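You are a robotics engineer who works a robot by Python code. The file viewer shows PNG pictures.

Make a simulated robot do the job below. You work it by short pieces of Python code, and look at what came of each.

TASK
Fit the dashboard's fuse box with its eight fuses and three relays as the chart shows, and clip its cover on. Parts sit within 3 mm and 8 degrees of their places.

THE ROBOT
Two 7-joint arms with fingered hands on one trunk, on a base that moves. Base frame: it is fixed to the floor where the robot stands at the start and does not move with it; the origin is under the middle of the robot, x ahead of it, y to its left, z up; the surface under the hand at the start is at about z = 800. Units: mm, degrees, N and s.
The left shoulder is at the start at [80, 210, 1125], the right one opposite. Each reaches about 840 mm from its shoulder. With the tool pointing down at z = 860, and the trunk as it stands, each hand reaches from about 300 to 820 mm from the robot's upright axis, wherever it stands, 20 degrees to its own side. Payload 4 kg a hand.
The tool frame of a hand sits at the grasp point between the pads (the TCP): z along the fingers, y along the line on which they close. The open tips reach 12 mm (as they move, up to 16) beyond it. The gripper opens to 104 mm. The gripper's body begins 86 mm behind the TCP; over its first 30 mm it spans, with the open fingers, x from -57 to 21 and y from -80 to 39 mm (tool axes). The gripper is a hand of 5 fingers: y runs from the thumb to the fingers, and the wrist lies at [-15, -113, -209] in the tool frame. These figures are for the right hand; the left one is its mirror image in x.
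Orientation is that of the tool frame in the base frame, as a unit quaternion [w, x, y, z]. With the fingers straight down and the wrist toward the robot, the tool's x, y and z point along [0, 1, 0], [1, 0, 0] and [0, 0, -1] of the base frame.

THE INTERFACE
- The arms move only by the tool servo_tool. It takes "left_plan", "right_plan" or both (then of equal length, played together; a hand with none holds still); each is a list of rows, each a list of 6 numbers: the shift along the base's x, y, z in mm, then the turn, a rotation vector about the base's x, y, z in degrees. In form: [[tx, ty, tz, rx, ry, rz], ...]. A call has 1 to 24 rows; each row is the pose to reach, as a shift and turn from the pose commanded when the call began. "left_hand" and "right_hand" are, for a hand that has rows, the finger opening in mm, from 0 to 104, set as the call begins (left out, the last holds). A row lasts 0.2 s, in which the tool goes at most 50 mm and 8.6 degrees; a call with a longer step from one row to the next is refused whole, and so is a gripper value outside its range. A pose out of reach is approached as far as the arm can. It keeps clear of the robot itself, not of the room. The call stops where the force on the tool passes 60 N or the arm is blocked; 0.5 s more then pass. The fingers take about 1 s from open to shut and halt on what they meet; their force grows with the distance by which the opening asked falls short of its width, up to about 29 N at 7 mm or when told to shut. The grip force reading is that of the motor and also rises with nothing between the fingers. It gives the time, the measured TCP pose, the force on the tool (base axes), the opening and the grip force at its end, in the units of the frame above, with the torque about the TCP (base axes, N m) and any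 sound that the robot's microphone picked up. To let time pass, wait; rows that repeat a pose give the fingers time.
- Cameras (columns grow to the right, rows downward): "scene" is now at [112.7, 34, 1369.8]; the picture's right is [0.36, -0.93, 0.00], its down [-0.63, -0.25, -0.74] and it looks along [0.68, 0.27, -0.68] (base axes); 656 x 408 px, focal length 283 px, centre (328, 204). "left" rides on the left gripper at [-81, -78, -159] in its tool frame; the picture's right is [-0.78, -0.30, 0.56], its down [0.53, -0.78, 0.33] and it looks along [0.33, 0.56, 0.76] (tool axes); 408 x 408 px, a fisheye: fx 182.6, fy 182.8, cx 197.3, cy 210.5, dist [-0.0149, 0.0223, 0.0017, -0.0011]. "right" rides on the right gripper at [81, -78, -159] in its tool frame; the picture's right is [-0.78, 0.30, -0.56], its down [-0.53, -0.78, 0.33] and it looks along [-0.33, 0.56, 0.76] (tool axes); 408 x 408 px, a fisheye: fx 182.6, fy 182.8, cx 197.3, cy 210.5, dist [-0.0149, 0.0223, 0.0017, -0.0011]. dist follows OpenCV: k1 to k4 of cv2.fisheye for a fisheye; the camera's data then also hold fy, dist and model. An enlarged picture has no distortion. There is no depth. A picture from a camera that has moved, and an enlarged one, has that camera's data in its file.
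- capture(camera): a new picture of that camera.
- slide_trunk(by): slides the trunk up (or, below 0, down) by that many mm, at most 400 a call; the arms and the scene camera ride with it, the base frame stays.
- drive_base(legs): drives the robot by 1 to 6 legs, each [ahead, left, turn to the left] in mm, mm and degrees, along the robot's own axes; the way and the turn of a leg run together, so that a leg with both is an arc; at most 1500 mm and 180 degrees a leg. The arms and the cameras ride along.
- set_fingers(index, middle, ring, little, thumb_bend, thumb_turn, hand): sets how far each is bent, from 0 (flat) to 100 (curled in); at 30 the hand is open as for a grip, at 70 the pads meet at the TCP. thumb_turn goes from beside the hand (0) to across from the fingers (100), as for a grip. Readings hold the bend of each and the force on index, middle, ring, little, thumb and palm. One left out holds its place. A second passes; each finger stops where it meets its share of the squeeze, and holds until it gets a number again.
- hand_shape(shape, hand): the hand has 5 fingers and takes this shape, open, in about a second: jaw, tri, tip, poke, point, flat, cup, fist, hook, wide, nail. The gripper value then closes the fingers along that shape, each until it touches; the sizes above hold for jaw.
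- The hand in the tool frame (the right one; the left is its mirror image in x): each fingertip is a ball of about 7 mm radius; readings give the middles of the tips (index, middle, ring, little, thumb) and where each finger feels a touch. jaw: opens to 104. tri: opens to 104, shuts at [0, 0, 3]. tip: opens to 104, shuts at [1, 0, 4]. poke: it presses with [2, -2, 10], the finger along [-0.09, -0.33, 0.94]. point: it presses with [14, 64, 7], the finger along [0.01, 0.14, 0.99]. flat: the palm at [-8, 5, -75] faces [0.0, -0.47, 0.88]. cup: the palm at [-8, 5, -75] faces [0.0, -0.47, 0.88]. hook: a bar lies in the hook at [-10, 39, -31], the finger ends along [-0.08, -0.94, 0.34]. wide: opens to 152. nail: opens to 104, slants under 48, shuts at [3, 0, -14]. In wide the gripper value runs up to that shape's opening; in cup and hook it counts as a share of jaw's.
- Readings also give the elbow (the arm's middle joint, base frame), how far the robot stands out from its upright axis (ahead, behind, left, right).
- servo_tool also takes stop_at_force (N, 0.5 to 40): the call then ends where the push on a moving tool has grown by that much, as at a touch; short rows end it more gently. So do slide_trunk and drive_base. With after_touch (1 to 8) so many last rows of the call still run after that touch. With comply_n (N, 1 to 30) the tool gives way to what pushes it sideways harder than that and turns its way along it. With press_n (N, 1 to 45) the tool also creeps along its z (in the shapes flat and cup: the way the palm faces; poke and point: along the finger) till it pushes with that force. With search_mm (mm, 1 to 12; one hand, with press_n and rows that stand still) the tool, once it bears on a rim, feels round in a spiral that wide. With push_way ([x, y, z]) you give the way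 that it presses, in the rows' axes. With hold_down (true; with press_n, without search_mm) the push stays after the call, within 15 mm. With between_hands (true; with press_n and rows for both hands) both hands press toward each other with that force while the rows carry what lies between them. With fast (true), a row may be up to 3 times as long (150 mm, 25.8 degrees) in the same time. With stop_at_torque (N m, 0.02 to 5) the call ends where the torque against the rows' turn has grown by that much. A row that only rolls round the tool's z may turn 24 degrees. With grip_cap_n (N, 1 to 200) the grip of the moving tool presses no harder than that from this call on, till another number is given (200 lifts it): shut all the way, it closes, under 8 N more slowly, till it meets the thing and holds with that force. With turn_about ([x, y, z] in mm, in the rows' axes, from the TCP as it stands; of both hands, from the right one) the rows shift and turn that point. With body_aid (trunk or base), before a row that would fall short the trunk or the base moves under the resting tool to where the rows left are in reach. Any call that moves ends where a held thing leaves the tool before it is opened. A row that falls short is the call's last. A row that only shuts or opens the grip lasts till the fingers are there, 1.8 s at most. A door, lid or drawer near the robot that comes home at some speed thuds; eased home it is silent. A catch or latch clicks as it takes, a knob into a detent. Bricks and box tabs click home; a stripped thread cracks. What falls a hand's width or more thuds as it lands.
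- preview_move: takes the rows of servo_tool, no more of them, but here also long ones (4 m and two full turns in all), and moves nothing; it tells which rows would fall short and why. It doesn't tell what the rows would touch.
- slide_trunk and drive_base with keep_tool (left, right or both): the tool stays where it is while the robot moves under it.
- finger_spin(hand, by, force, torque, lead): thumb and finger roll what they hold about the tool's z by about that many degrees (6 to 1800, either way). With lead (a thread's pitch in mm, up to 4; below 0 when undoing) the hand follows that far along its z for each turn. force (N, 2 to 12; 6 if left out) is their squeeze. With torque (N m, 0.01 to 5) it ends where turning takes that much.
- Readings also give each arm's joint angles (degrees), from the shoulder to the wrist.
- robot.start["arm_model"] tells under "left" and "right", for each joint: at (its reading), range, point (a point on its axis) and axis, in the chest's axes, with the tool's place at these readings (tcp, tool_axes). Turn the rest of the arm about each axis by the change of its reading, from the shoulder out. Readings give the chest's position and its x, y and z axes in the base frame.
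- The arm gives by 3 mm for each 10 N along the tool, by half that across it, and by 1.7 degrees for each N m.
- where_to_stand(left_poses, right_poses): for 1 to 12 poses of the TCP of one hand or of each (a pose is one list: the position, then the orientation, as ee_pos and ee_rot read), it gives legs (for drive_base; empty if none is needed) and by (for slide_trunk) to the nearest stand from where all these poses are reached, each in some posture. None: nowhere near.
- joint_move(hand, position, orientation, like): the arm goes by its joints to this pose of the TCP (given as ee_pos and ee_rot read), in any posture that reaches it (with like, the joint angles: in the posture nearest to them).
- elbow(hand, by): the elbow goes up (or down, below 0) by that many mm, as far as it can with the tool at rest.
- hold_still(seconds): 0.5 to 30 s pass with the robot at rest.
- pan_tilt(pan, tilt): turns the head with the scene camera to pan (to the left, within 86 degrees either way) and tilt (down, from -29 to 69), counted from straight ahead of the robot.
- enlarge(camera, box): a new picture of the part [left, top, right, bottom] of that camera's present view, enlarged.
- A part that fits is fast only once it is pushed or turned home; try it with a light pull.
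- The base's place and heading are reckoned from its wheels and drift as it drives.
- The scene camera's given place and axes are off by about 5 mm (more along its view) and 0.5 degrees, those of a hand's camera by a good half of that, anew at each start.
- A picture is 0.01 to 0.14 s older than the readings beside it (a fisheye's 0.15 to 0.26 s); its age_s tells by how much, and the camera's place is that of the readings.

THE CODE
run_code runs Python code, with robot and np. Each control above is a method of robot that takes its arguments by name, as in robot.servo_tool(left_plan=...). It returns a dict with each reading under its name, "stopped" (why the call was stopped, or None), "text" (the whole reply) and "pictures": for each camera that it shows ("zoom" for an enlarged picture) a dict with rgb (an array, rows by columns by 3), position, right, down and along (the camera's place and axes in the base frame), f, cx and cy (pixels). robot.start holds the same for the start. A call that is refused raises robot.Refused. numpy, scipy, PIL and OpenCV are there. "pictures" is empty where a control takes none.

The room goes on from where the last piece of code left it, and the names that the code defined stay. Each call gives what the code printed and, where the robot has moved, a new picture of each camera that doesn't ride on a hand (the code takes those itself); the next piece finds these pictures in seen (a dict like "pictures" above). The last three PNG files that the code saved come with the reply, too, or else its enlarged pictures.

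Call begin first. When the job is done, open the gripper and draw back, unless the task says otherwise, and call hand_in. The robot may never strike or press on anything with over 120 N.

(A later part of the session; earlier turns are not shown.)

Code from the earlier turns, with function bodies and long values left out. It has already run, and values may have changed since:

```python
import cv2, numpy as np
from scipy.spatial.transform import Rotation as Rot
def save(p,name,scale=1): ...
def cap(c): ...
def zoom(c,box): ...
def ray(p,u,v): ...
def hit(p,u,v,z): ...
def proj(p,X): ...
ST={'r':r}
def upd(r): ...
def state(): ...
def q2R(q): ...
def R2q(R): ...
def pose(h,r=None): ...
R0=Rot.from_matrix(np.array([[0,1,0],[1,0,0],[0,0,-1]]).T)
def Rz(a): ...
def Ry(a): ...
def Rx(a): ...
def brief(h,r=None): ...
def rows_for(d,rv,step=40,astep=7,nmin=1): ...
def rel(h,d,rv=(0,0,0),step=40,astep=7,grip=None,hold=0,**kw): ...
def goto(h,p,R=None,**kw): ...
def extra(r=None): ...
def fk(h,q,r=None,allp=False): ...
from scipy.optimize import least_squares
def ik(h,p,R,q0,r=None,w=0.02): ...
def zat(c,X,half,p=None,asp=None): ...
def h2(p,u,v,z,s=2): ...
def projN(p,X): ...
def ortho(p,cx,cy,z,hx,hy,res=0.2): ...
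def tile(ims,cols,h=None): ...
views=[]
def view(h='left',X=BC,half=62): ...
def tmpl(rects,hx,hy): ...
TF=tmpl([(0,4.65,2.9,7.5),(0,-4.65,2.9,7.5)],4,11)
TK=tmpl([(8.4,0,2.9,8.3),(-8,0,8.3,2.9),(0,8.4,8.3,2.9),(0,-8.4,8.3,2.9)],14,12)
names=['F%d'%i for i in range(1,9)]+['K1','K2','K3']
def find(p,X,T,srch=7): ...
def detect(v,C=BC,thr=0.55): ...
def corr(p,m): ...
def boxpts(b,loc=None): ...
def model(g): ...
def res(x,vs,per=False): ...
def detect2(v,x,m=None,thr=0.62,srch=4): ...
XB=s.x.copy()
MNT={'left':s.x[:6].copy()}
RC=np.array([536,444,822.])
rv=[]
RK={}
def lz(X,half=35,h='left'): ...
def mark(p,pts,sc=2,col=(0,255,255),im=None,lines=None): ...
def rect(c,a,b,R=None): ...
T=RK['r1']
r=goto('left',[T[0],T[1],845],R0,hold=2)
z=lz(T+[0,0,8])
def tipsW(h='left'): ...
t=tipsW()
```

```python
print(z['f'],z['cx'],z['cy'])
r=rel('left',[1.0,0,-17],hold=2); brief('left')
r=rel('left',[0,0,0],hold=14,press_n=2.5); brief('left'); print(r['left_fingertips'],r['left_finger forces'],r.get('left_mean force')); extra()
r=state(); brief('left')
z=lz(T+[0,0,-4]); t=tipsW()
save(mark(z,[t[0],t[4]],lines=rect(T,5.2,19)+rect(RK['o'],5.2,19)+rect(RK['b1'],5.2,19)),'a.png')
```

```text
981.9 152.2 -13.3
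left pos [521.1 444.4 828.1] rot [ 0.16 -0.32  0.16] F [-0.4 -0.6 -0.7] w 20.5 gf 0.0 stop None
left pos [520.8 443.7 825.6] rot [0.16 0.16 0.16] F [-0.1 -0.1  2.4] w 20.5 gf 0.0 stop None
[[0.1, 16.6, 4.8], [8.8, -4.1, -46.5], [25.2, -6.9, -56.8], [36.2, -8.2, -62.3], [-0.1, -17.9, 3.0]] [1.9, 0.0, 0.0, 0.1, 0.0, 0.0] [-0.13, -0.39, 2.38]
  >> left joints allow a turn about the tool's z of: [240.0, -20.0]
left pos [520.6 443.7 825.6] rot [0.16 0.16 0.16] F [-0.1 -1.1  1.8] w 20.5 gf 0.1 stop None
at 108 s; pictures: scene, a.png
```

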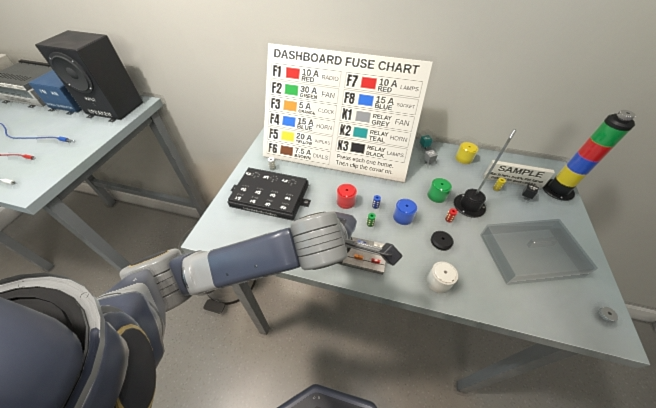

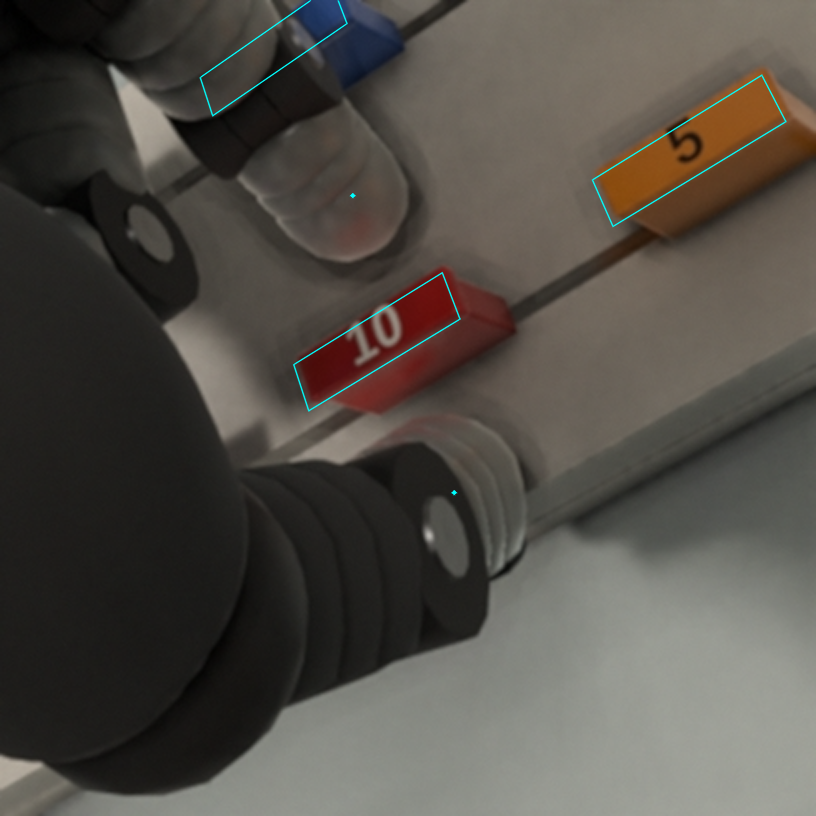

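```python
D=[];A=[]
for v in views:
    p,R=pose('left',v['r']); z_=v['z']
    D.append(R.inv().apply(z_['position']-p)); A.append(R.inv().as_matrix()@np.stack([z_['right'],z_['down'],z_['along']],1))
D=np.array(D); print(D, D.mean(0),D.std(0))
Am=Rot.from_matrix(A).mean(); print(Am.as_matrix(), (Rot.from_matrix(A)*Am.inv()).as_rotvec(degrees=True).std(0))
for i in range(3):
    r=state(); p=cap('left'); print(r['left_ee_pos'],p['position'],p['along']*100)
```

```text
[[ -80.75  -78.05 -159.79]
 [ -81.07  -77.63 -160.67]
 [ -80.9   -79.1  -161.1 ]
 [ -81.73  -76.08 -159.43]
 [ -80.62  -77.74 -159.74]
 [ -80.56  -76.74 -160.79]
 [ -81.13  -78.35 -158.5 ]
 [ -80.    -76.69 -161.52]
 [ -80.89  -77.45 -158.1 ]
 [ -82.5   -78.49 -160.32]
 [ -81.58  -76.27 -159.62]
 [ -80.98  -77.78 -159.63]
 [ -82.23  -76.29 -160.74]] [ -81.15  -77.44 -160.  ] [0.67 0.91 0.95]
[[-0.78  0.53  0.33]
 [-0.3  -0.78  0.56]
 [ 0.56  0.33  0.76]] [0.1  0.07 0.07]
[520.6, 443.7, 825.6] [442.3 362.8 986. ] [ 55.36  33.67 -76.17]
[520.6, 443.7, 825.6] [442.3 362.8 986. ] [ 55.36  33.67 -76.17]
[520.6, 443.9, 826.1] [442.1 363.  986.5] [ 55.42  33.69 -76.12]
at 109 s; pictures: scene
```

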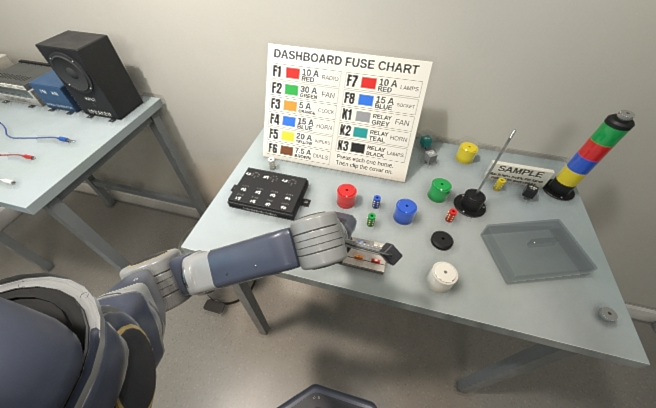

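```python
CO=np.array([-81.15,-77.44,-160.0])
def tcp_from(p):
    R=Rot.from_matrix(np.stack([p['right'],p['down'],p['along']],1))*Am.inv()
    return np.array(p['position'])-R.apply(CO),R
r=rel('left',[0,0,1.2],hold=1); brief('left')
r=rel('left',[0,0,0],grip=0,hold=5,grip_cap_n=12); brief('left'); print(r['left_fingertips'],r['left_finger forces']); extra()
r=state(); z1=lz(T+[0,0,-4]); print(tcp_from(cap('left'))[0])
r=rel('left',[0,0,14],step=3,hold=2); brief('left'); print(r['left_fingertips'],r['left_finger forces']); extra()
r=state(); z2=lz(T+[0,0,10]); print(tcp_from(cap('left'))[0])
save(tile([z1,z2],2),'a.png',1.8)
```

```text
left pos [520.3 443.9 825.6] rot [0.08 0.24 0.16] F [0.1 0.2 0.2] w 21.3 gf 0.1 stop None
left pos [520.4 444.5 825.6] rot [0.08 0.24 0.16] F [-0.7 -0.1  0.3] w 3.4 gf 11.4 stop None
[[-1.1, 7.1, 4.3], [9.2, -2.6, -57.0], [25.1, -6.6, -65.3], [36.1, -5.9, -70.2], [-0.3, -5.6, 2.1]] [11.1, 0.0, 0.1, 0.0, 11.3, 0.0]
  >> left joints allow a turn about the tool's z of: [240.0, -20.0]
[518.85 444.72 825.96]
left pos [521.4 444.5 841.7] rot [0.08 0.24 0.16] F [-0.7 -0.8  0.6] w 3.5 gf 12.0 stop None
[[-1.1, 7.1, 4.3], [9.1, -2.1, -58.3], [25.0, -3.6, -65.9], [36.8, -5.6, -70.9], [-0.3, -5.6, 2.1]] [11.1, 0.1, 0.0, 0.0, 11.4, 0.1]
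  >> left joints allow a turn about the tool's z of: [240.0, -20.0]
[521.03 444.74 840.47]
at 115 s; pictures: scene, a.png
```

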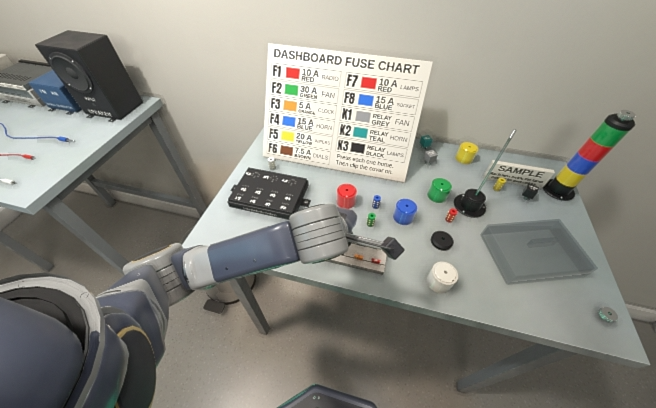

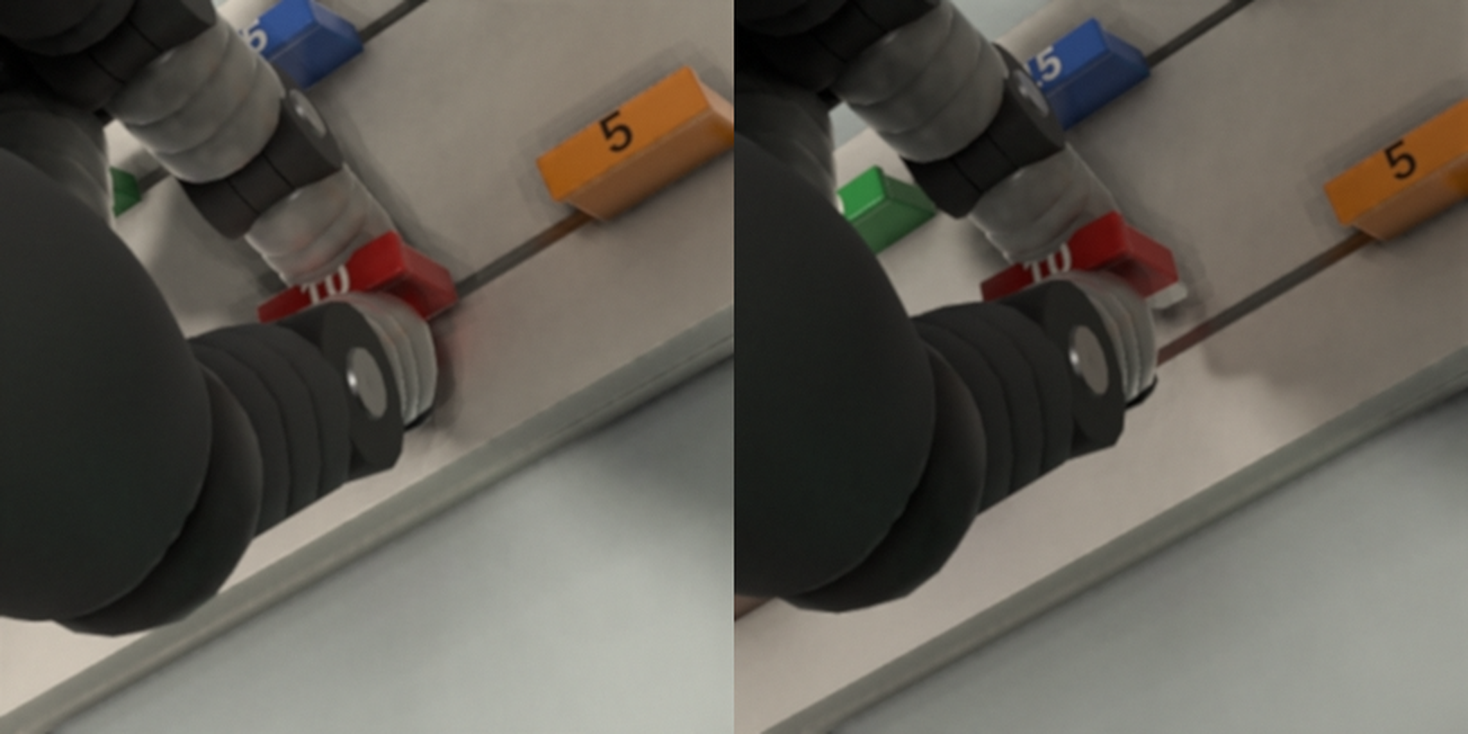

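```python
BP=boxpts(XB[6:10],model(XB[10:15])); print(BP); ZB=XB[8]
def boxcam(h='left',half=55,X=None,thr=0.7,srch=4,quiet=False):
    # picture(s) with the camera pose corrected against the box's slots
    p=cap(h); X=tcp_from(p)[0]+[0,-20,-12] if X is None else X
    w=corr(zat(h,X,half,p),MNT[h]); obs={}
    for n in names:
        uv=projN(w,BP[n])
        if not(15<uv[0]<393 and 15<uv[1]<393): continue
        Y,s_=find(w,BP[n],TF if n[0]=='F' else TK,srch)
        if s_>thr: obs[n]=projN(w,Y)
    def f(m):
        c=corr(w,m); return np.r_[np.concatenate([(hit(c,*uv,ZB)-BP[n])[:2] for n,uv in obs.items()]+[np.zeros(0)])/0.1,m[:3]/0.8,m[3:]/0.12]
    m=least_squares(f,np.zeros(6),loss='soft_l1').x
    if not quiet: print('feat',list(obs),'corr',m,'res',np.round(np.abs(f(m)[:-6]).max()*0.1,2) if obs else None)
    return p,m,corr(w,m)
def fuse_lines(c,R=None):
    # c = centre of the blade tips
    R=R or Rz(0); L=[]
    c=np.array(c); up=R.apply([0,0,1.])
    L+=rect(c+19*up,5.2,19,R)
    for s_ in(1,-1):
        a=c+R.apply([0,s_*2.05,0]); b=c+R.apply([0,s_*7.25,0]); L+=[(a,b),(b,b+6.5*up)]
    return L
r=rel('left',[0,0,35]); 
r=goto('left',BP['F1']+[0,0,45],R0); brief('left')
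r=goto('left',BP['F1']+[0,0,22.2],R0,hold=2); brief('left'); print(r['left_fingertips'])
def look_ins(n,half=24):
    state(); p,m,w=boxcam()
    tp,tR=tcp_from(p)
    z=corr(corr(zat('left',tp+[0,0,-10],half,p),MNT['left']),m)
    # tool pose in the corrected frame
    A0=np.stack([w['right'],w['down'],w['along']],1)
    Rn=Rot.from_matrix(A0)*Rot.from_rotvec(MNT['left'][3:],degrees=True).inv(); pn=w['position']-Rn.apply(MNT['left'][:3])
    R=Rn*Am.inv(); t=pn-R.apply(CO)
    print('tcp(box frame) - slot',t-BP[n],'rot',(R*R0.inv()).as_rotvec(degrees=True))
    return z,w,t,R
z,w,t,R=look_ins('F1')
im=mark(z,[],lines=fuse_lines(t+[0,0,-19.2]))
im=mark(z,[],im=im,col=(255,255,0),lines=rect(BP['F1']+[0,4.65,0],2.9,7.5)+rect(BP['F1']+[0,-4.65,0],2.9,7.5))
save(tile([im,w],2,816),'a.png')
```

```text
{'F1': array([643.05, 729.43, 830.39]), 'F2': array([643.05, 689.44, 830.39]), 'F3': array([643.06, 649.44, 830.39]), 'F4': array([643.07, 609.45, 830.39]), 'F5': array([612.24, 729.42, 830.39]), 'F6': array([612.24, 689.43, 830.39]), 'F7': array([612.25, 649.44, 830.39]), 'F8': array([612.25, 609.45, 830.39]), 'K1': array([686.89, 721.36, 830.39]), 'K2': array([686.89, 669.45, 830.39]), 'K3': array([686.9 , 617.54, 830.39])}
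left pos [641.3 729.6 874.6] rot [ 0.16 -0.16  0.  ] F [-0.4 -0.8  0.9] w 1.8 gf 12.0 stop None
left pos [644.6 731.5 852. ] rot [ 0.16 -0.16  0.  ] F [0.3 0.9 0. ] w 1.8 gf 12.0 stop None
[[-1.1, 7.1, 4.3], [9.1, -2.1, -58.3], [25.0, -3.6, -65.9], [36.8, -5.6, -70.9], [-0.1, -6.3, 2.9]]
feat ['F2', 'F3', 'F5', 'F6', 'K1'] corr [ 1.    0.59 -1.02  0.01 -0.07 -0.01] res 0.13
tcp(box frame) - slot [ 0.09  1.1  21.29] rot [-0.24 -0.12 -0.28]
at 119 s; pictures: scene, a.png
```

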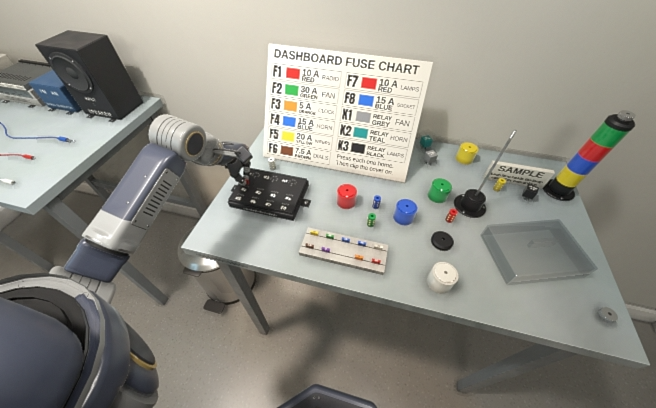

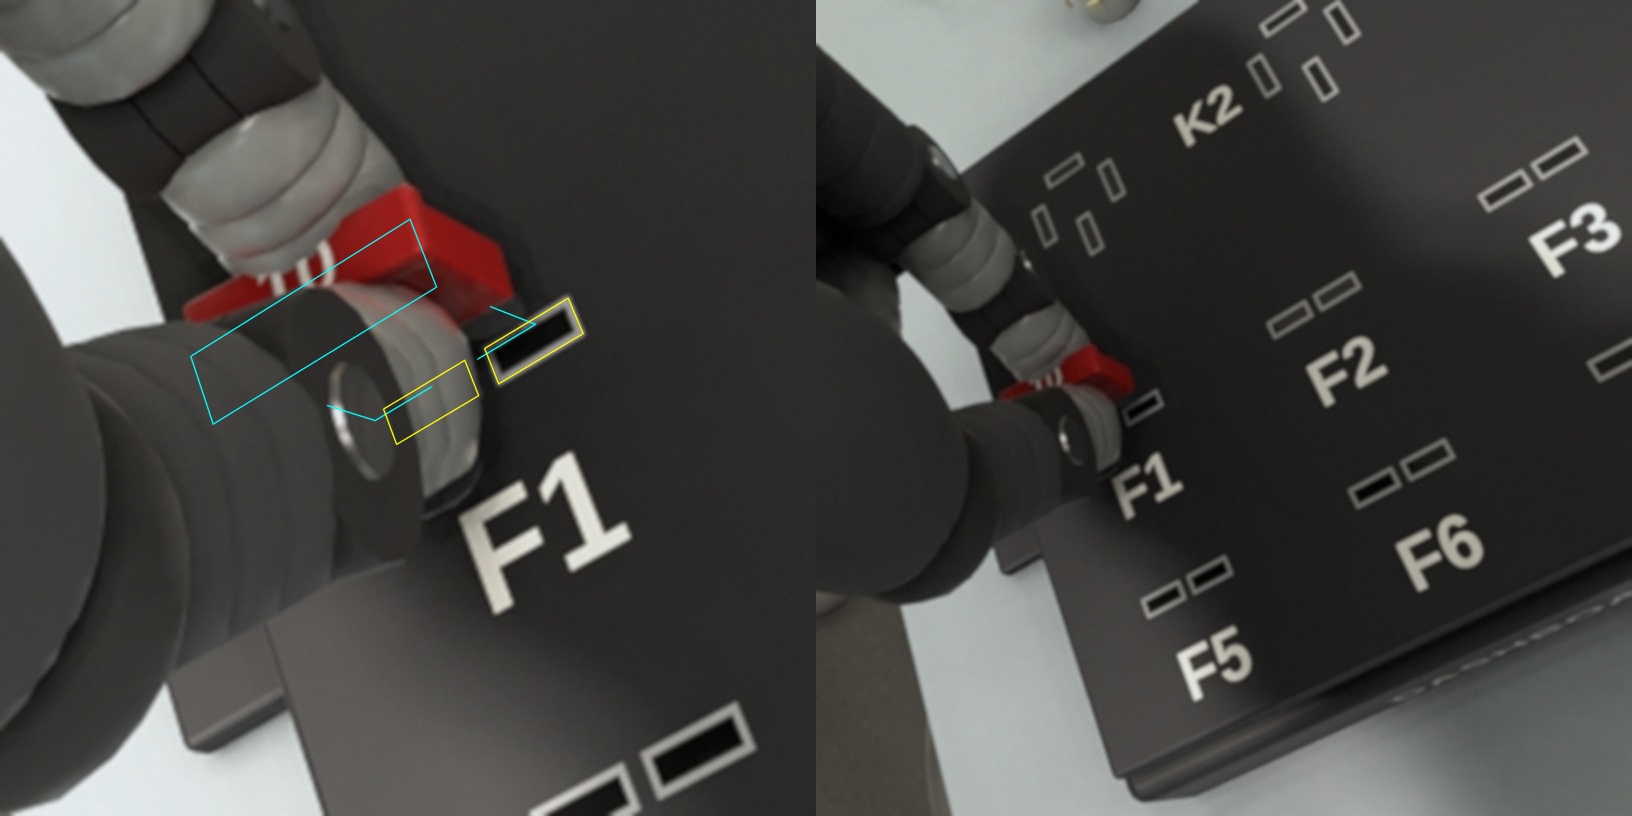

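```python
def gam(im,g=0.5): return (255*(im/255.)**g).astype(np.uint8)
zA=z
r=rel('left',[0,0,30]); r=goto('left',[520,660,900],R0,hold=1); state()
def handview(h='left',half=17,off=(0,0,9)):
    # zoom with its camera given in the TOOL frame
    p=cap(h); t,R=tcp_from(p) if h=='left' else tcp_fromR(p)
    z=corr(zat(h,t+R.apply(off),half,p),MNT[h]); q=dict(z)
    q['position']=R.inv().apply(z['position']-t)
    for k in('right','down','along'): q[k]=R.inv().apply(z[k])
    return q
hv=handview(); print(hv['f'])
save(tile([cv2.resize(hv['rgb'],None,fx=2,fy=2,interpolation=cv2.INTER_CUBIC),cv2.resize(gam(zA['rgb']),None,fx=2,fy=2,interpolation=cv2.INTER_CUBIC)],2),'a.png')
zs=zat('scene',pose('left')[0],34); save(zs,'b.png',2)
```

```text
1522.0
at 122 s; pictures: scene, a.png, b.png
```

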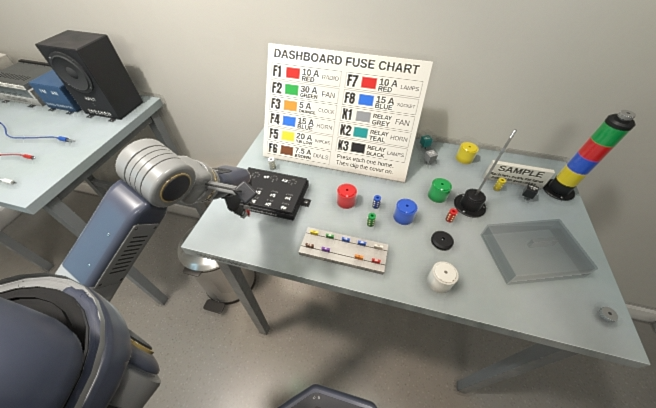

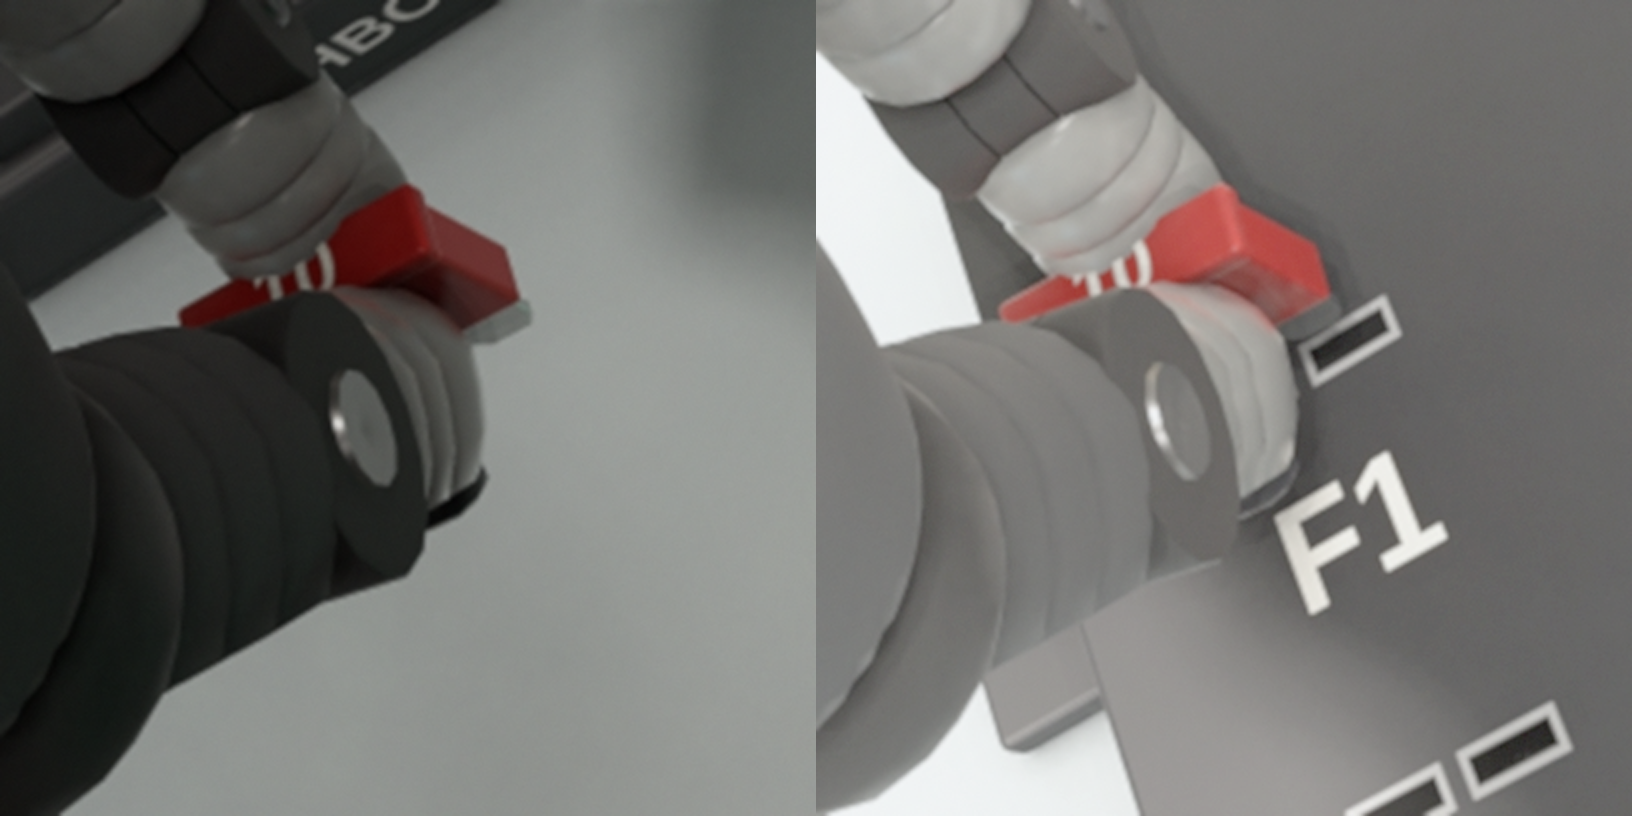

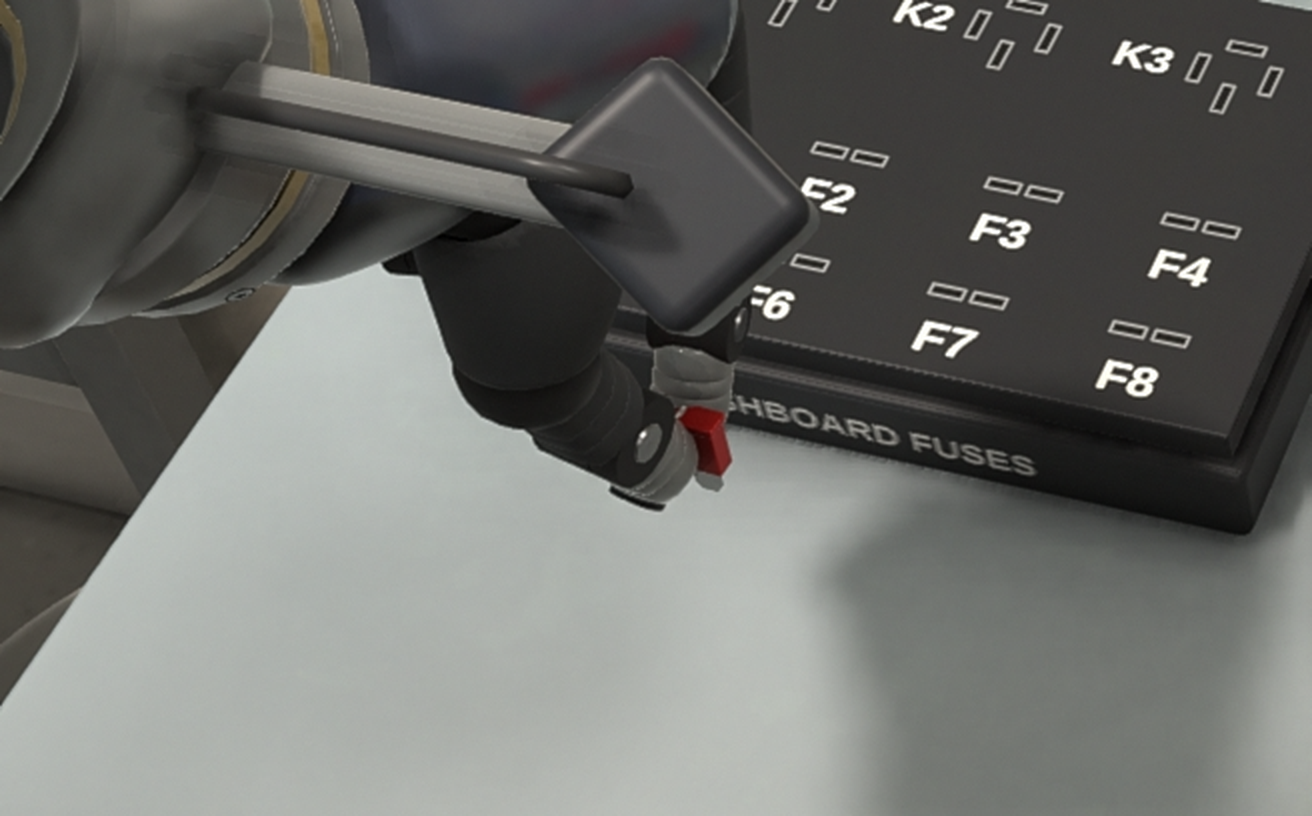

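```python
def prev(h,p,R):
    p0,Rc=pose(h); rv=(R*Rc.inv()).as_rotvec(degrees=True)
    rows=[list(map(float,np.r_[np.array(p)-p0,rv]*(i+1)/6)) for i in range(6)]
    t=robot.preview_move(**{h+'_plan':rows})['text']; print([l for l in t.split('\n') if not l.startswith(('left_','right_','t:','trunk travel','robot x','stands out','chest ','head pan'))])
Rs=Rz(-57)*Rx(-20)*R0
prev('left',[560,640,1050],Rs)
prev('left',[560,640,1050],Rz(-57)*R0)
```

```text
['every row is in reach', 'left fingertips at the last pose, as now bent (base frame): [[564.0, 636.0, 1045.0], [585.0, 660.0, 1100.0], [599.0, 671.0, 1102.0], [608.0, 680.0, 1102.0], [558.0, 647.0, 1046.0]]']
['every row is in reach', 'left fingertips at the last pose, as now bent (base frame): [[565.0, 636.0, 1045.0], [569.0, 650.0, 1107.0], [581.0, 660.0, 1115.0], [590.0, 668.0, 1119.0], [558.0, 647.0, 1046.0]]']
at 122 s; pictures: scene
```

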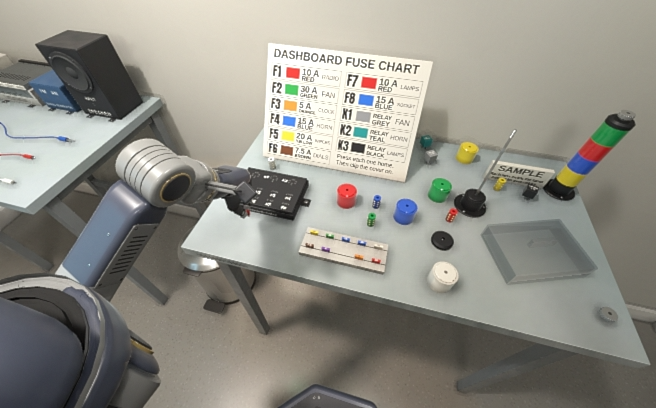

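```python
r=goto('left',[560,640,1050],Rs,hold=1); brief('left'); extra(); state()
zs=zat('scene',pose('left')[0]+[0,0,-5],34); 
t,R=tcp_from(cap('left'))
L=[(t+R.apply([0,0,-20]),t+R.apply([0,0,30])),(t+R.apply([0,-20,0]),t+R.apply([0,20,0])),(t+R.apply([-20,0,0]),t+R.apply([20,0,0]))]
c=projN(zs,t+R.apply([0,0,8])).astype(int); 
im=mark(zs,[],sc=4,lines=L); im0=mark(zs,[],sc=4)
sl=np.s_[c[1]*4-350:c[1]*4+350,c[0]*4-350:c[0]*4+350]
save(tile([im0[sl],im[sl]],2),'a.png'); print(c,R.inv().apply(t-zs['position']),zs['f'])
```

```text
left pos [ 563.1  644.3 1049.7] rot [-18.59   9.42 -56.61] F [ 0.   0.9 -0.6] w 2.9 gf 12.2 stop None
  >> left joints allow a turn about the tool's z of: [40.0, -80.0]
[325 214] [515.98 -18.47 141.9 ] 1689.0
at 125 s; pictures: scene, a.png
```

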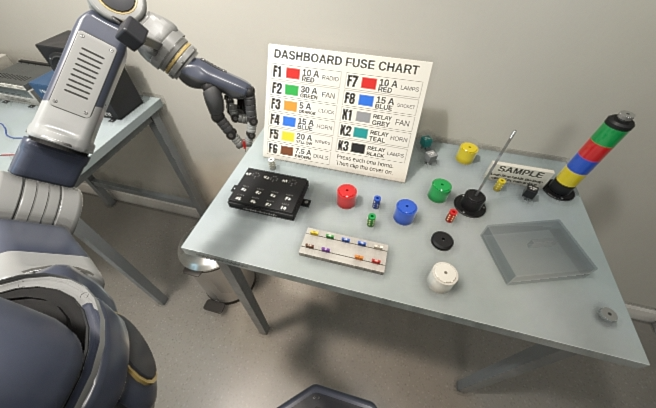

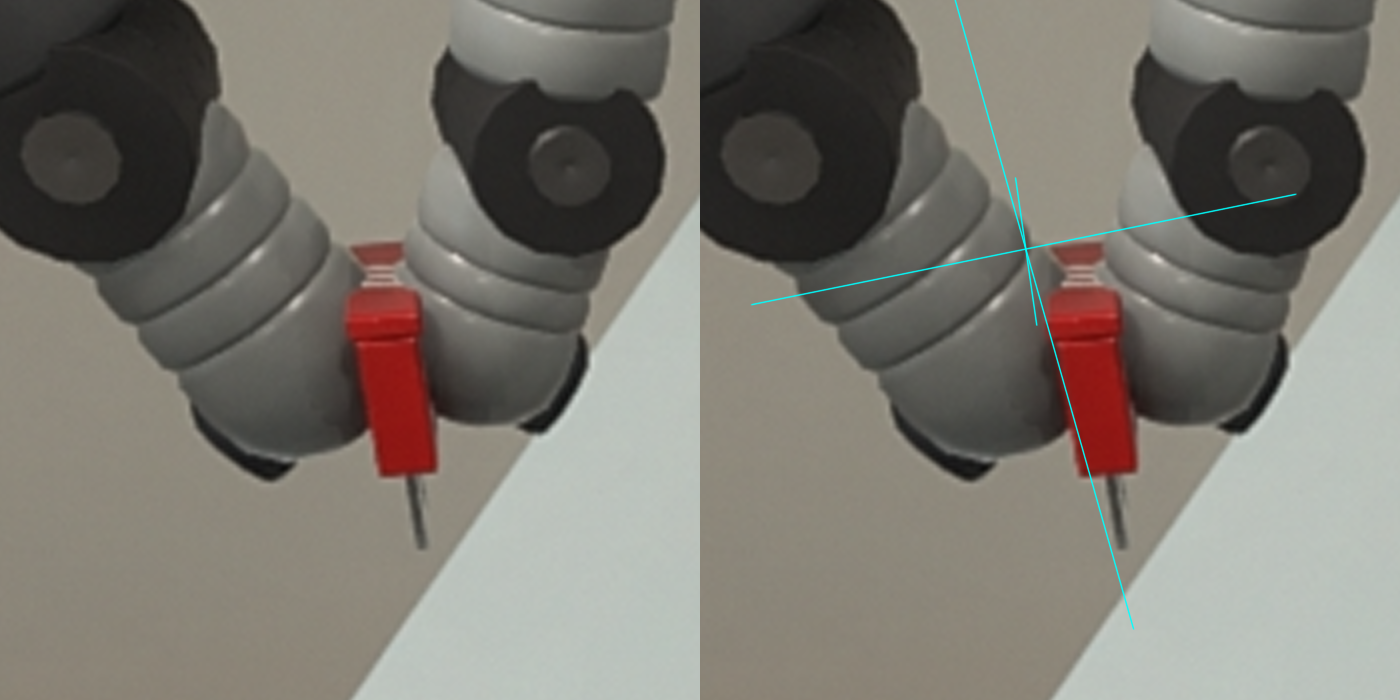

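```python
# fuse frame: origin at centre of blade tips, axes as base axes when upright in the slot
FM=dict(tfr=[2.6,-9.55,18.7],tnr=[-2.6,-9.55,18.7],tfl=[2.6,9.55,18.7],bfr=[2.1,-9.2,6.2],bnr=[-2.1,-9.2,6.2],tip=[0,-4.65,0])
def fit_fuse(hv,obs,ztip=18.0,prior=(0,6,-3.5),sc=2):
    def T_(x): return x[:3], R0.inv()*Rot.from_rotvec(x[3:],degrees=True)
    def f(x):
        o,R=T_(x); return np.r_[np.concatenate([((projN(hv,o+R.apply(FM[k]))+.5)*sc-.5-np.array(uv))/(1.5 if k=='tip' else 3) for k,uv in obs.items()]),(x[2]-ztip)/.3,(x[3:]-np.array(prior))/3]
    s=least_squares(f,np.r_[0,0,ztip,prior]); print('fuse in tool',s.x,'res',f(s.x)[:-4]); return T_(s.x)
fo,fR=fit_fuse(hv,dict(tfr=(409,184),tnr=(430,250),tfl=(180,308),bfr=(505,248),bnr=(520,298),tip=(511,331)))
RG=fR.inv(); print((RG*R0.inv()).as_rotvec(degrees=True))
r=goto('left',[560,680,950],R0)
r=goto('left',BP['F1']+[0,0,30]-RG.apply(fo),RG)
r=goto('left',BP['F1']+[0,0,4]-RG.apply(fo),RG,hold=2); brief('left')
def show_ins(n,fo,fR,name='a.png'):
    z,w,t,R=look_ins(n)
    c=t+R.apply(fo); print('blade tips - slot',c-BP[n],'fuse rot',(R*fR).as_rotvec(degrees=True))
    z=dict(z); z['rgb']=gam(z['rgb'],0.6)
    im=mark(z,[],lines=fuse_lines(c,R*fR))
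    save(tile([mark(z,[]),im],2),name); return c-BP[n],(R*fR).as_rotvec(degrees=True)
e,er=show_ins('F1',fo,fR)
```

```text
fuse in tool [-0.75  0.87 18.1   0.09  5.92 -3.13] res [-0.03 -1.2  -0.69  0.15 -1.15  0.58  1.37 -0.13  1.68  1.47 -0.65 -0.47]
[-0.09 -5.92  3.13]
left pos [638.9 728.  852.4] rot [ 0.08 -6.08  3.49] F [0.3 0.  0.6] w 2.9 gf 11.8 stop None
feat ['F2', 'F3', 'F5', 'F6', 'K1'] corr [ 1.35  1.2  -1.25  0.04 -0.03  0.05] res 0.1
tcp(box frame) - slot [-5.52 -2.13 22.33] rot [ 0.18 -6.14  3.44]
blade tips - slot [-2.68 -2.7   4.43] fuse rot [ 0.25 -0.22  0.33]
at 129 s; pictures: scene, a.png
```

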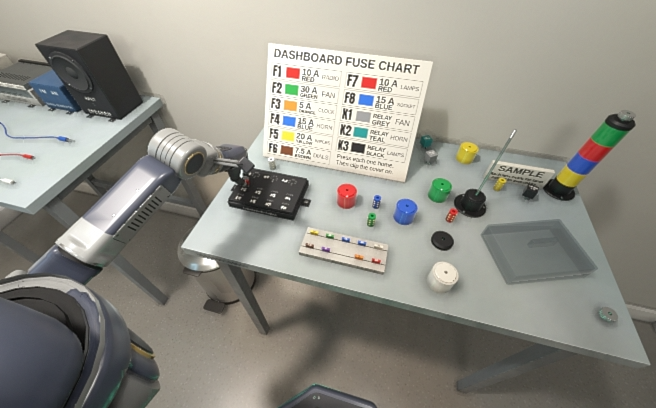

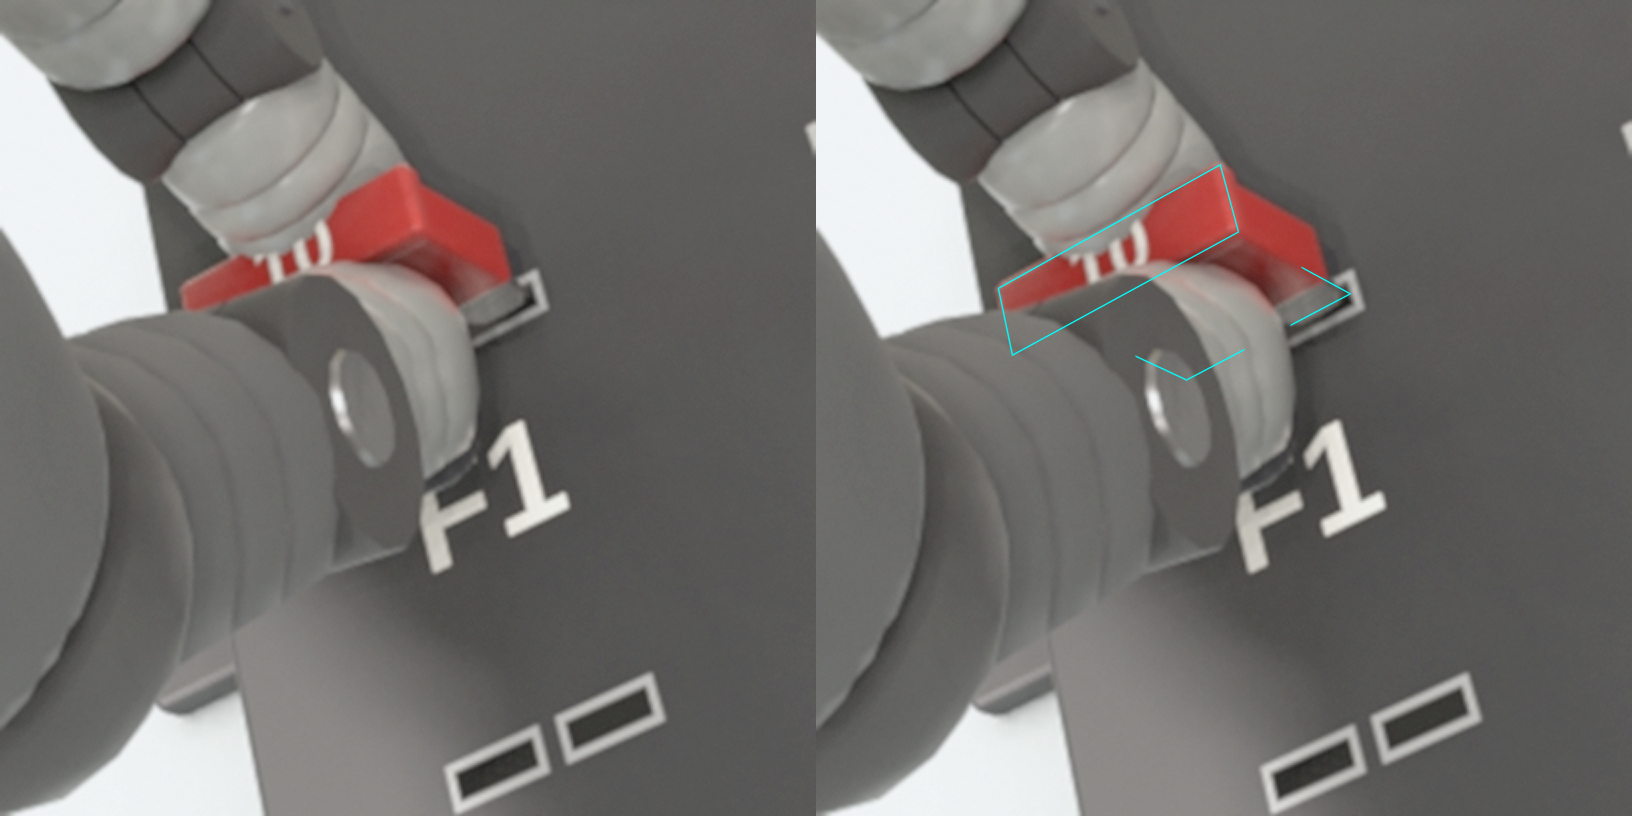

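```python
r=rel('left',[-e[0],-e[1],1.5-e[2]],hold=2); brief('left')
e,er=show_ins('F1',fo,fR)
```

```text
left pos [641.9 730.  849. ] rot [ 0.08 -6.08  3.49] F [ 1.4 -0.6  0.7] w 2.9 gf 12.0 stop None
feat ['F2', 'F3', 'F5', 'F6', 'K1'] corr [ 1.04  0.52 -1.12  0.03 -0.04  0.02] res 0.07
tcp(box frame) - slot [-3.17  0.23 19.83] rot [ 0.16 -6.19  3.4 ]
blade tips - slot [-0.32 -0.36  1.93] fuse rot [ 0.24 -0.26  0.28]
at 130 s; pictures: scene, a.png
```

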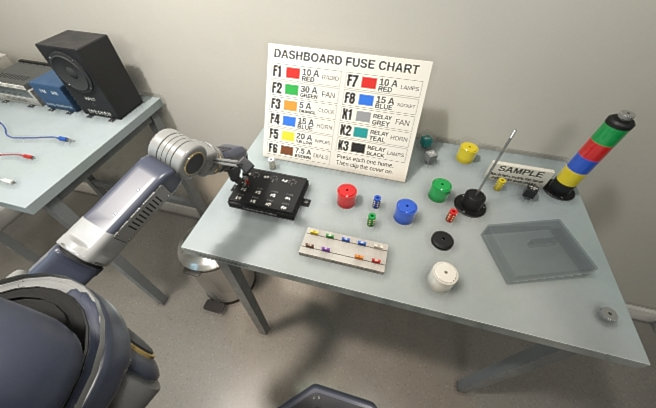

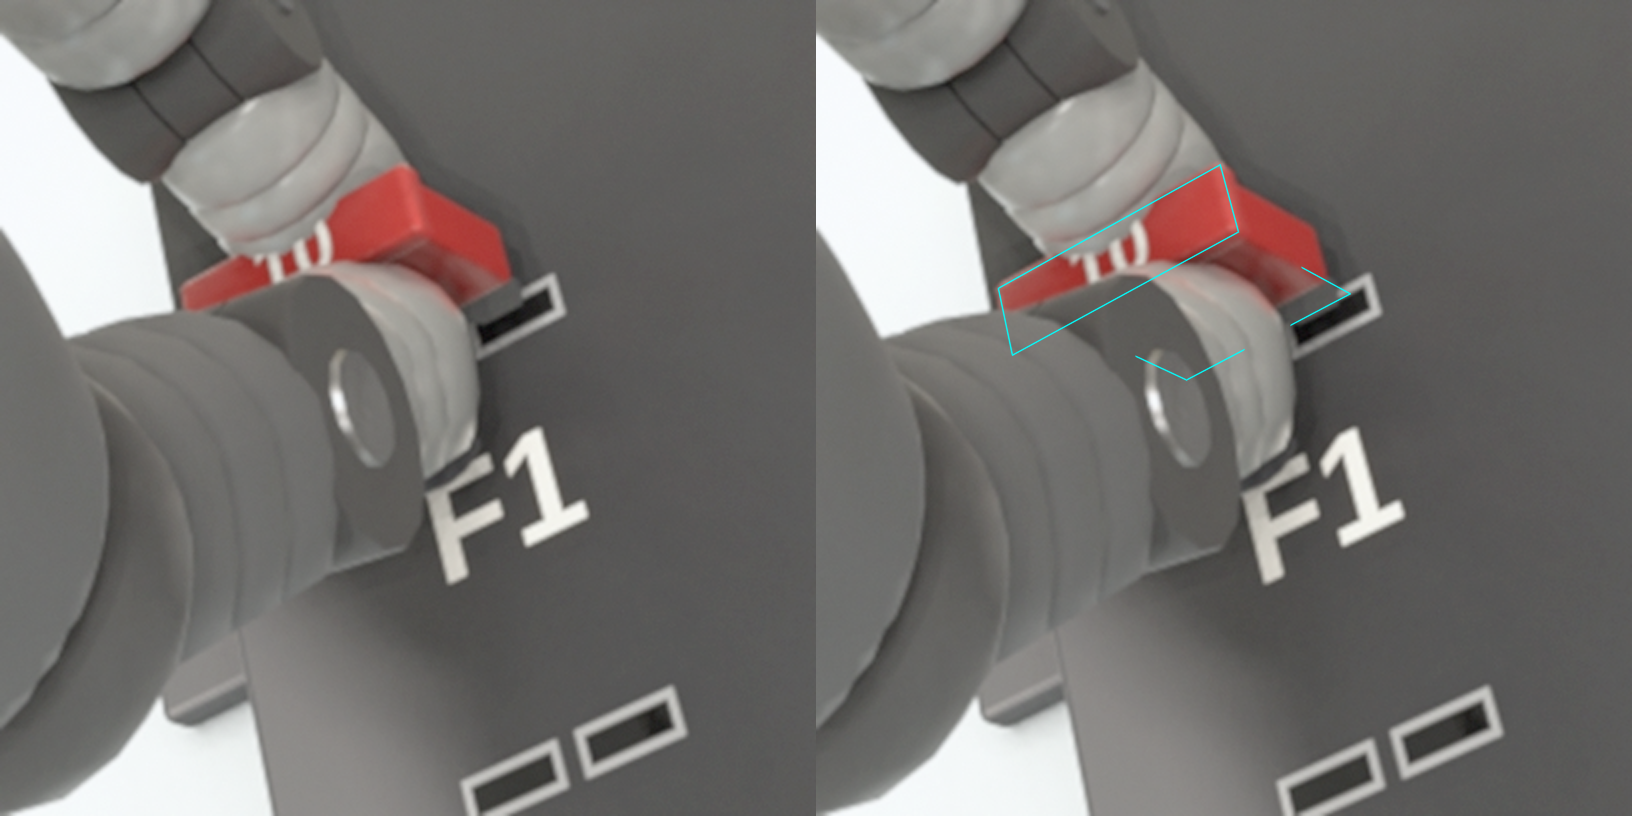

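```python
def mf(r=None,h='left'):
    r=r or ST['r']; return np.array(r.get(h+'_mean force',r[h+'_force']))
r=rel('left',[-e[0],-e[1],0],hold=2)
for i in range(4):
    r=rel('left',[0,0,-1.3],hold=3); print(i,mf(),r['left_ee_pos']); 
    if mf()[2]>3: break
extra()
e,er=show_ins('F1',fo,fR)
```

```text
0 [-0.01 -0.13  0.05] [641.1, 730.1, 849.5]
1 [ 0.24 -0.1   0.07] [640.6, 729.5, 847.9]
2 [1.02 0.01 0.88] [641.0, 730.2, 846.8]
3 [1.18 0.51 1.99] [641.5, 729.4, 847.3]
  >> left joints allow a turn about the tool's z of: [170.0, -160.0]
feat ['F2', 'F3', 'F5', 'F6', 'K1'] corr [ 0.81  1.21 -0.02 -0.   -0.06 -0.  ] res 0.09
tcp(box frame) - slot [-3.23 -0.25 16.1 ] rot [ 0.16 -6.25  3.39]
blade tips - slot [-0.35 -0.84 -1.8 ] fuse rot [ 0.24 -0.32  0.28]
at 135 s; pictures: scene, a.png
```

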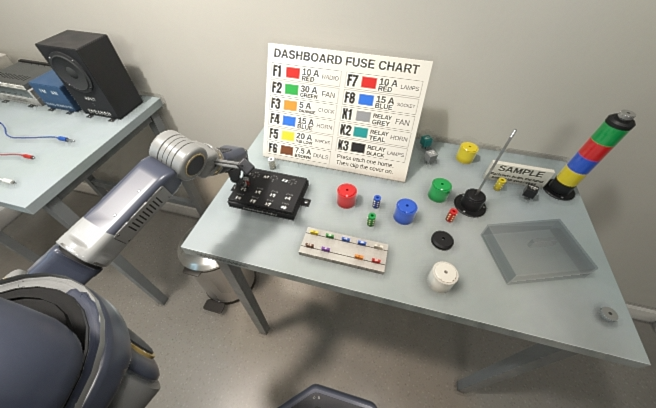

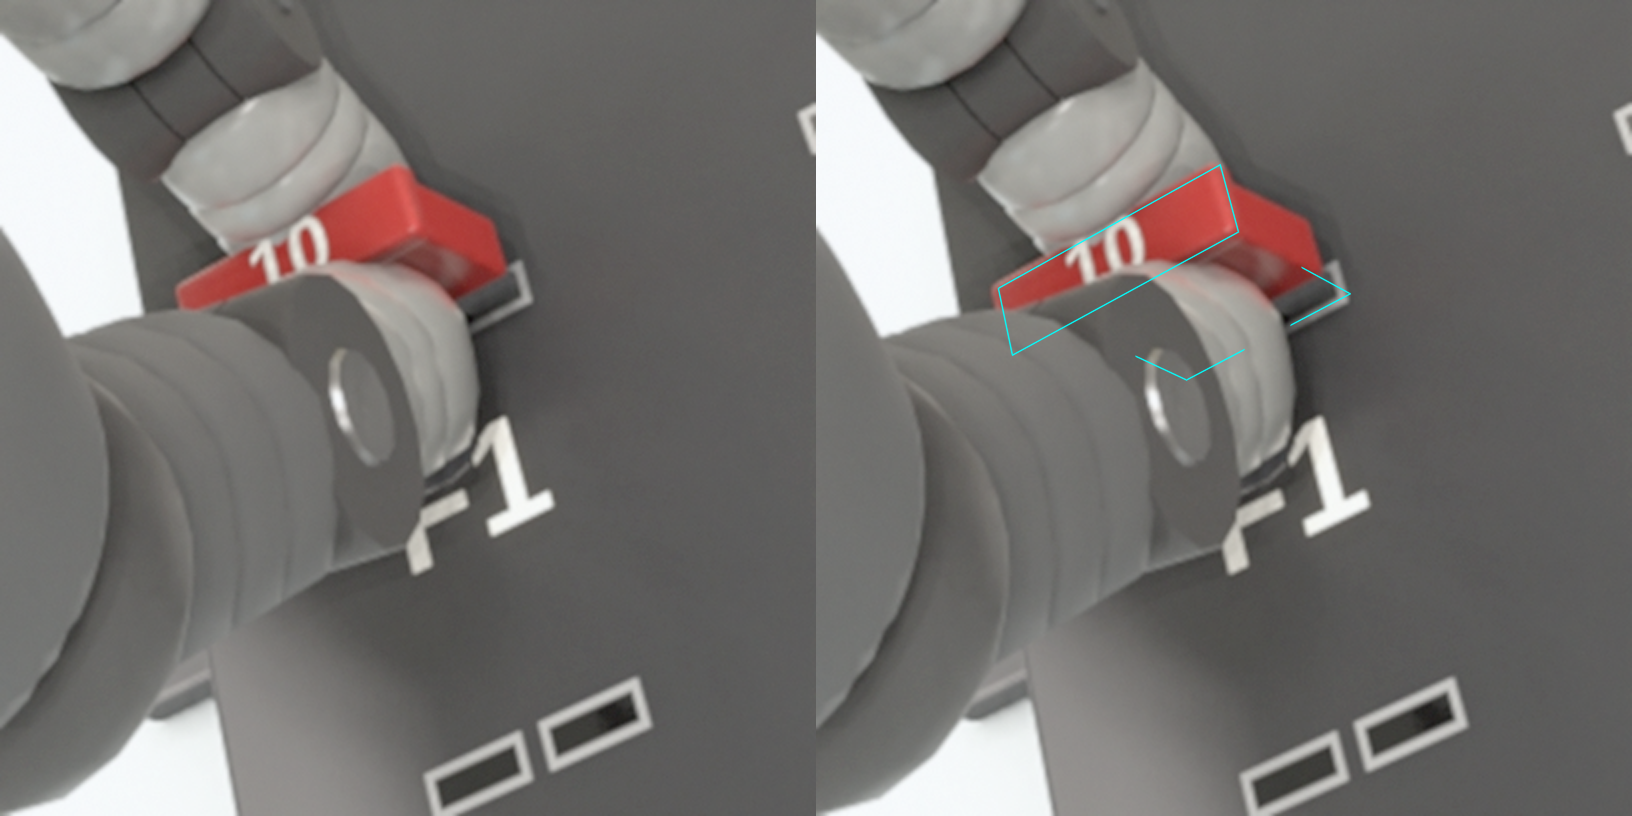

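```python
r=rel('left',[0.5,0.6,0],hold=3); print(mf())
for i in range(5):
    r=rel('left',[0,0,-1.2],hold=3); print(i,mf(),r['left_ee_pos'],r['left_finger forces']); extra()
    if mf()[2]>7: break
e,er=show_ins('F1',fo,fR)
```

```text
[ 0.45 -0.74  1.27]
0 [ 0.63 -0.63  2.48] [643.2, 729.7, 845.5] [11.2, 0.0, 0.1, 0.0, 10.5, 0.1]
  >> left joints allow a turn about the tool's z of: [170.0, -90.0]
1 [ 0.77 -0.82  4.05] [642.1, 731.3, 844.8] [11.7, 0.0, 0.0, 0.0, 10.8, 0.1]
  >> left joints allow a turn about the tool's z of: [170.0, -90.0]
2 [ 0.73 -0.41  5.79] [642.4, 729.2, 844.1] [12.2, 0.0, 0.0, 0.0, 11.1, 0.1]
  >> left joints allow a turn about the tool's z of: [170.0, -90.0]
3 [ 0.61 -0.9   6.26] [642.4, 729.3, 844.0] [12.0, 0.0, 0.1, 0.0, 11.1, 0.0]
  >> left joints allow a turn about the tool's z of: [170.0, -90.0]
4 [1.53 0.87 7.82] [641.4, 730.3, 844.6] [13.0, 0.1, 0.0, 0.0, 10.8, 0.0]
  >> left joints allow a turn about the tool's z of: [170.0, -90.0]
feat ['F2', 'F3', 'F5', 'F6', 'K1'] corr [ 0.56  2.07 -0.01  0.01 -0.04  0.02] res 0.08
tcp(box frame) - slot [-3.44  0.74 13.73] rot [ 0.32 -6.56  3.53]
blade tips - slot [-0.47  0.21 -4.16] fuse rot [ 0.41 -0.63  0.42]
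at 141 s; pictures: scene, a.png
```

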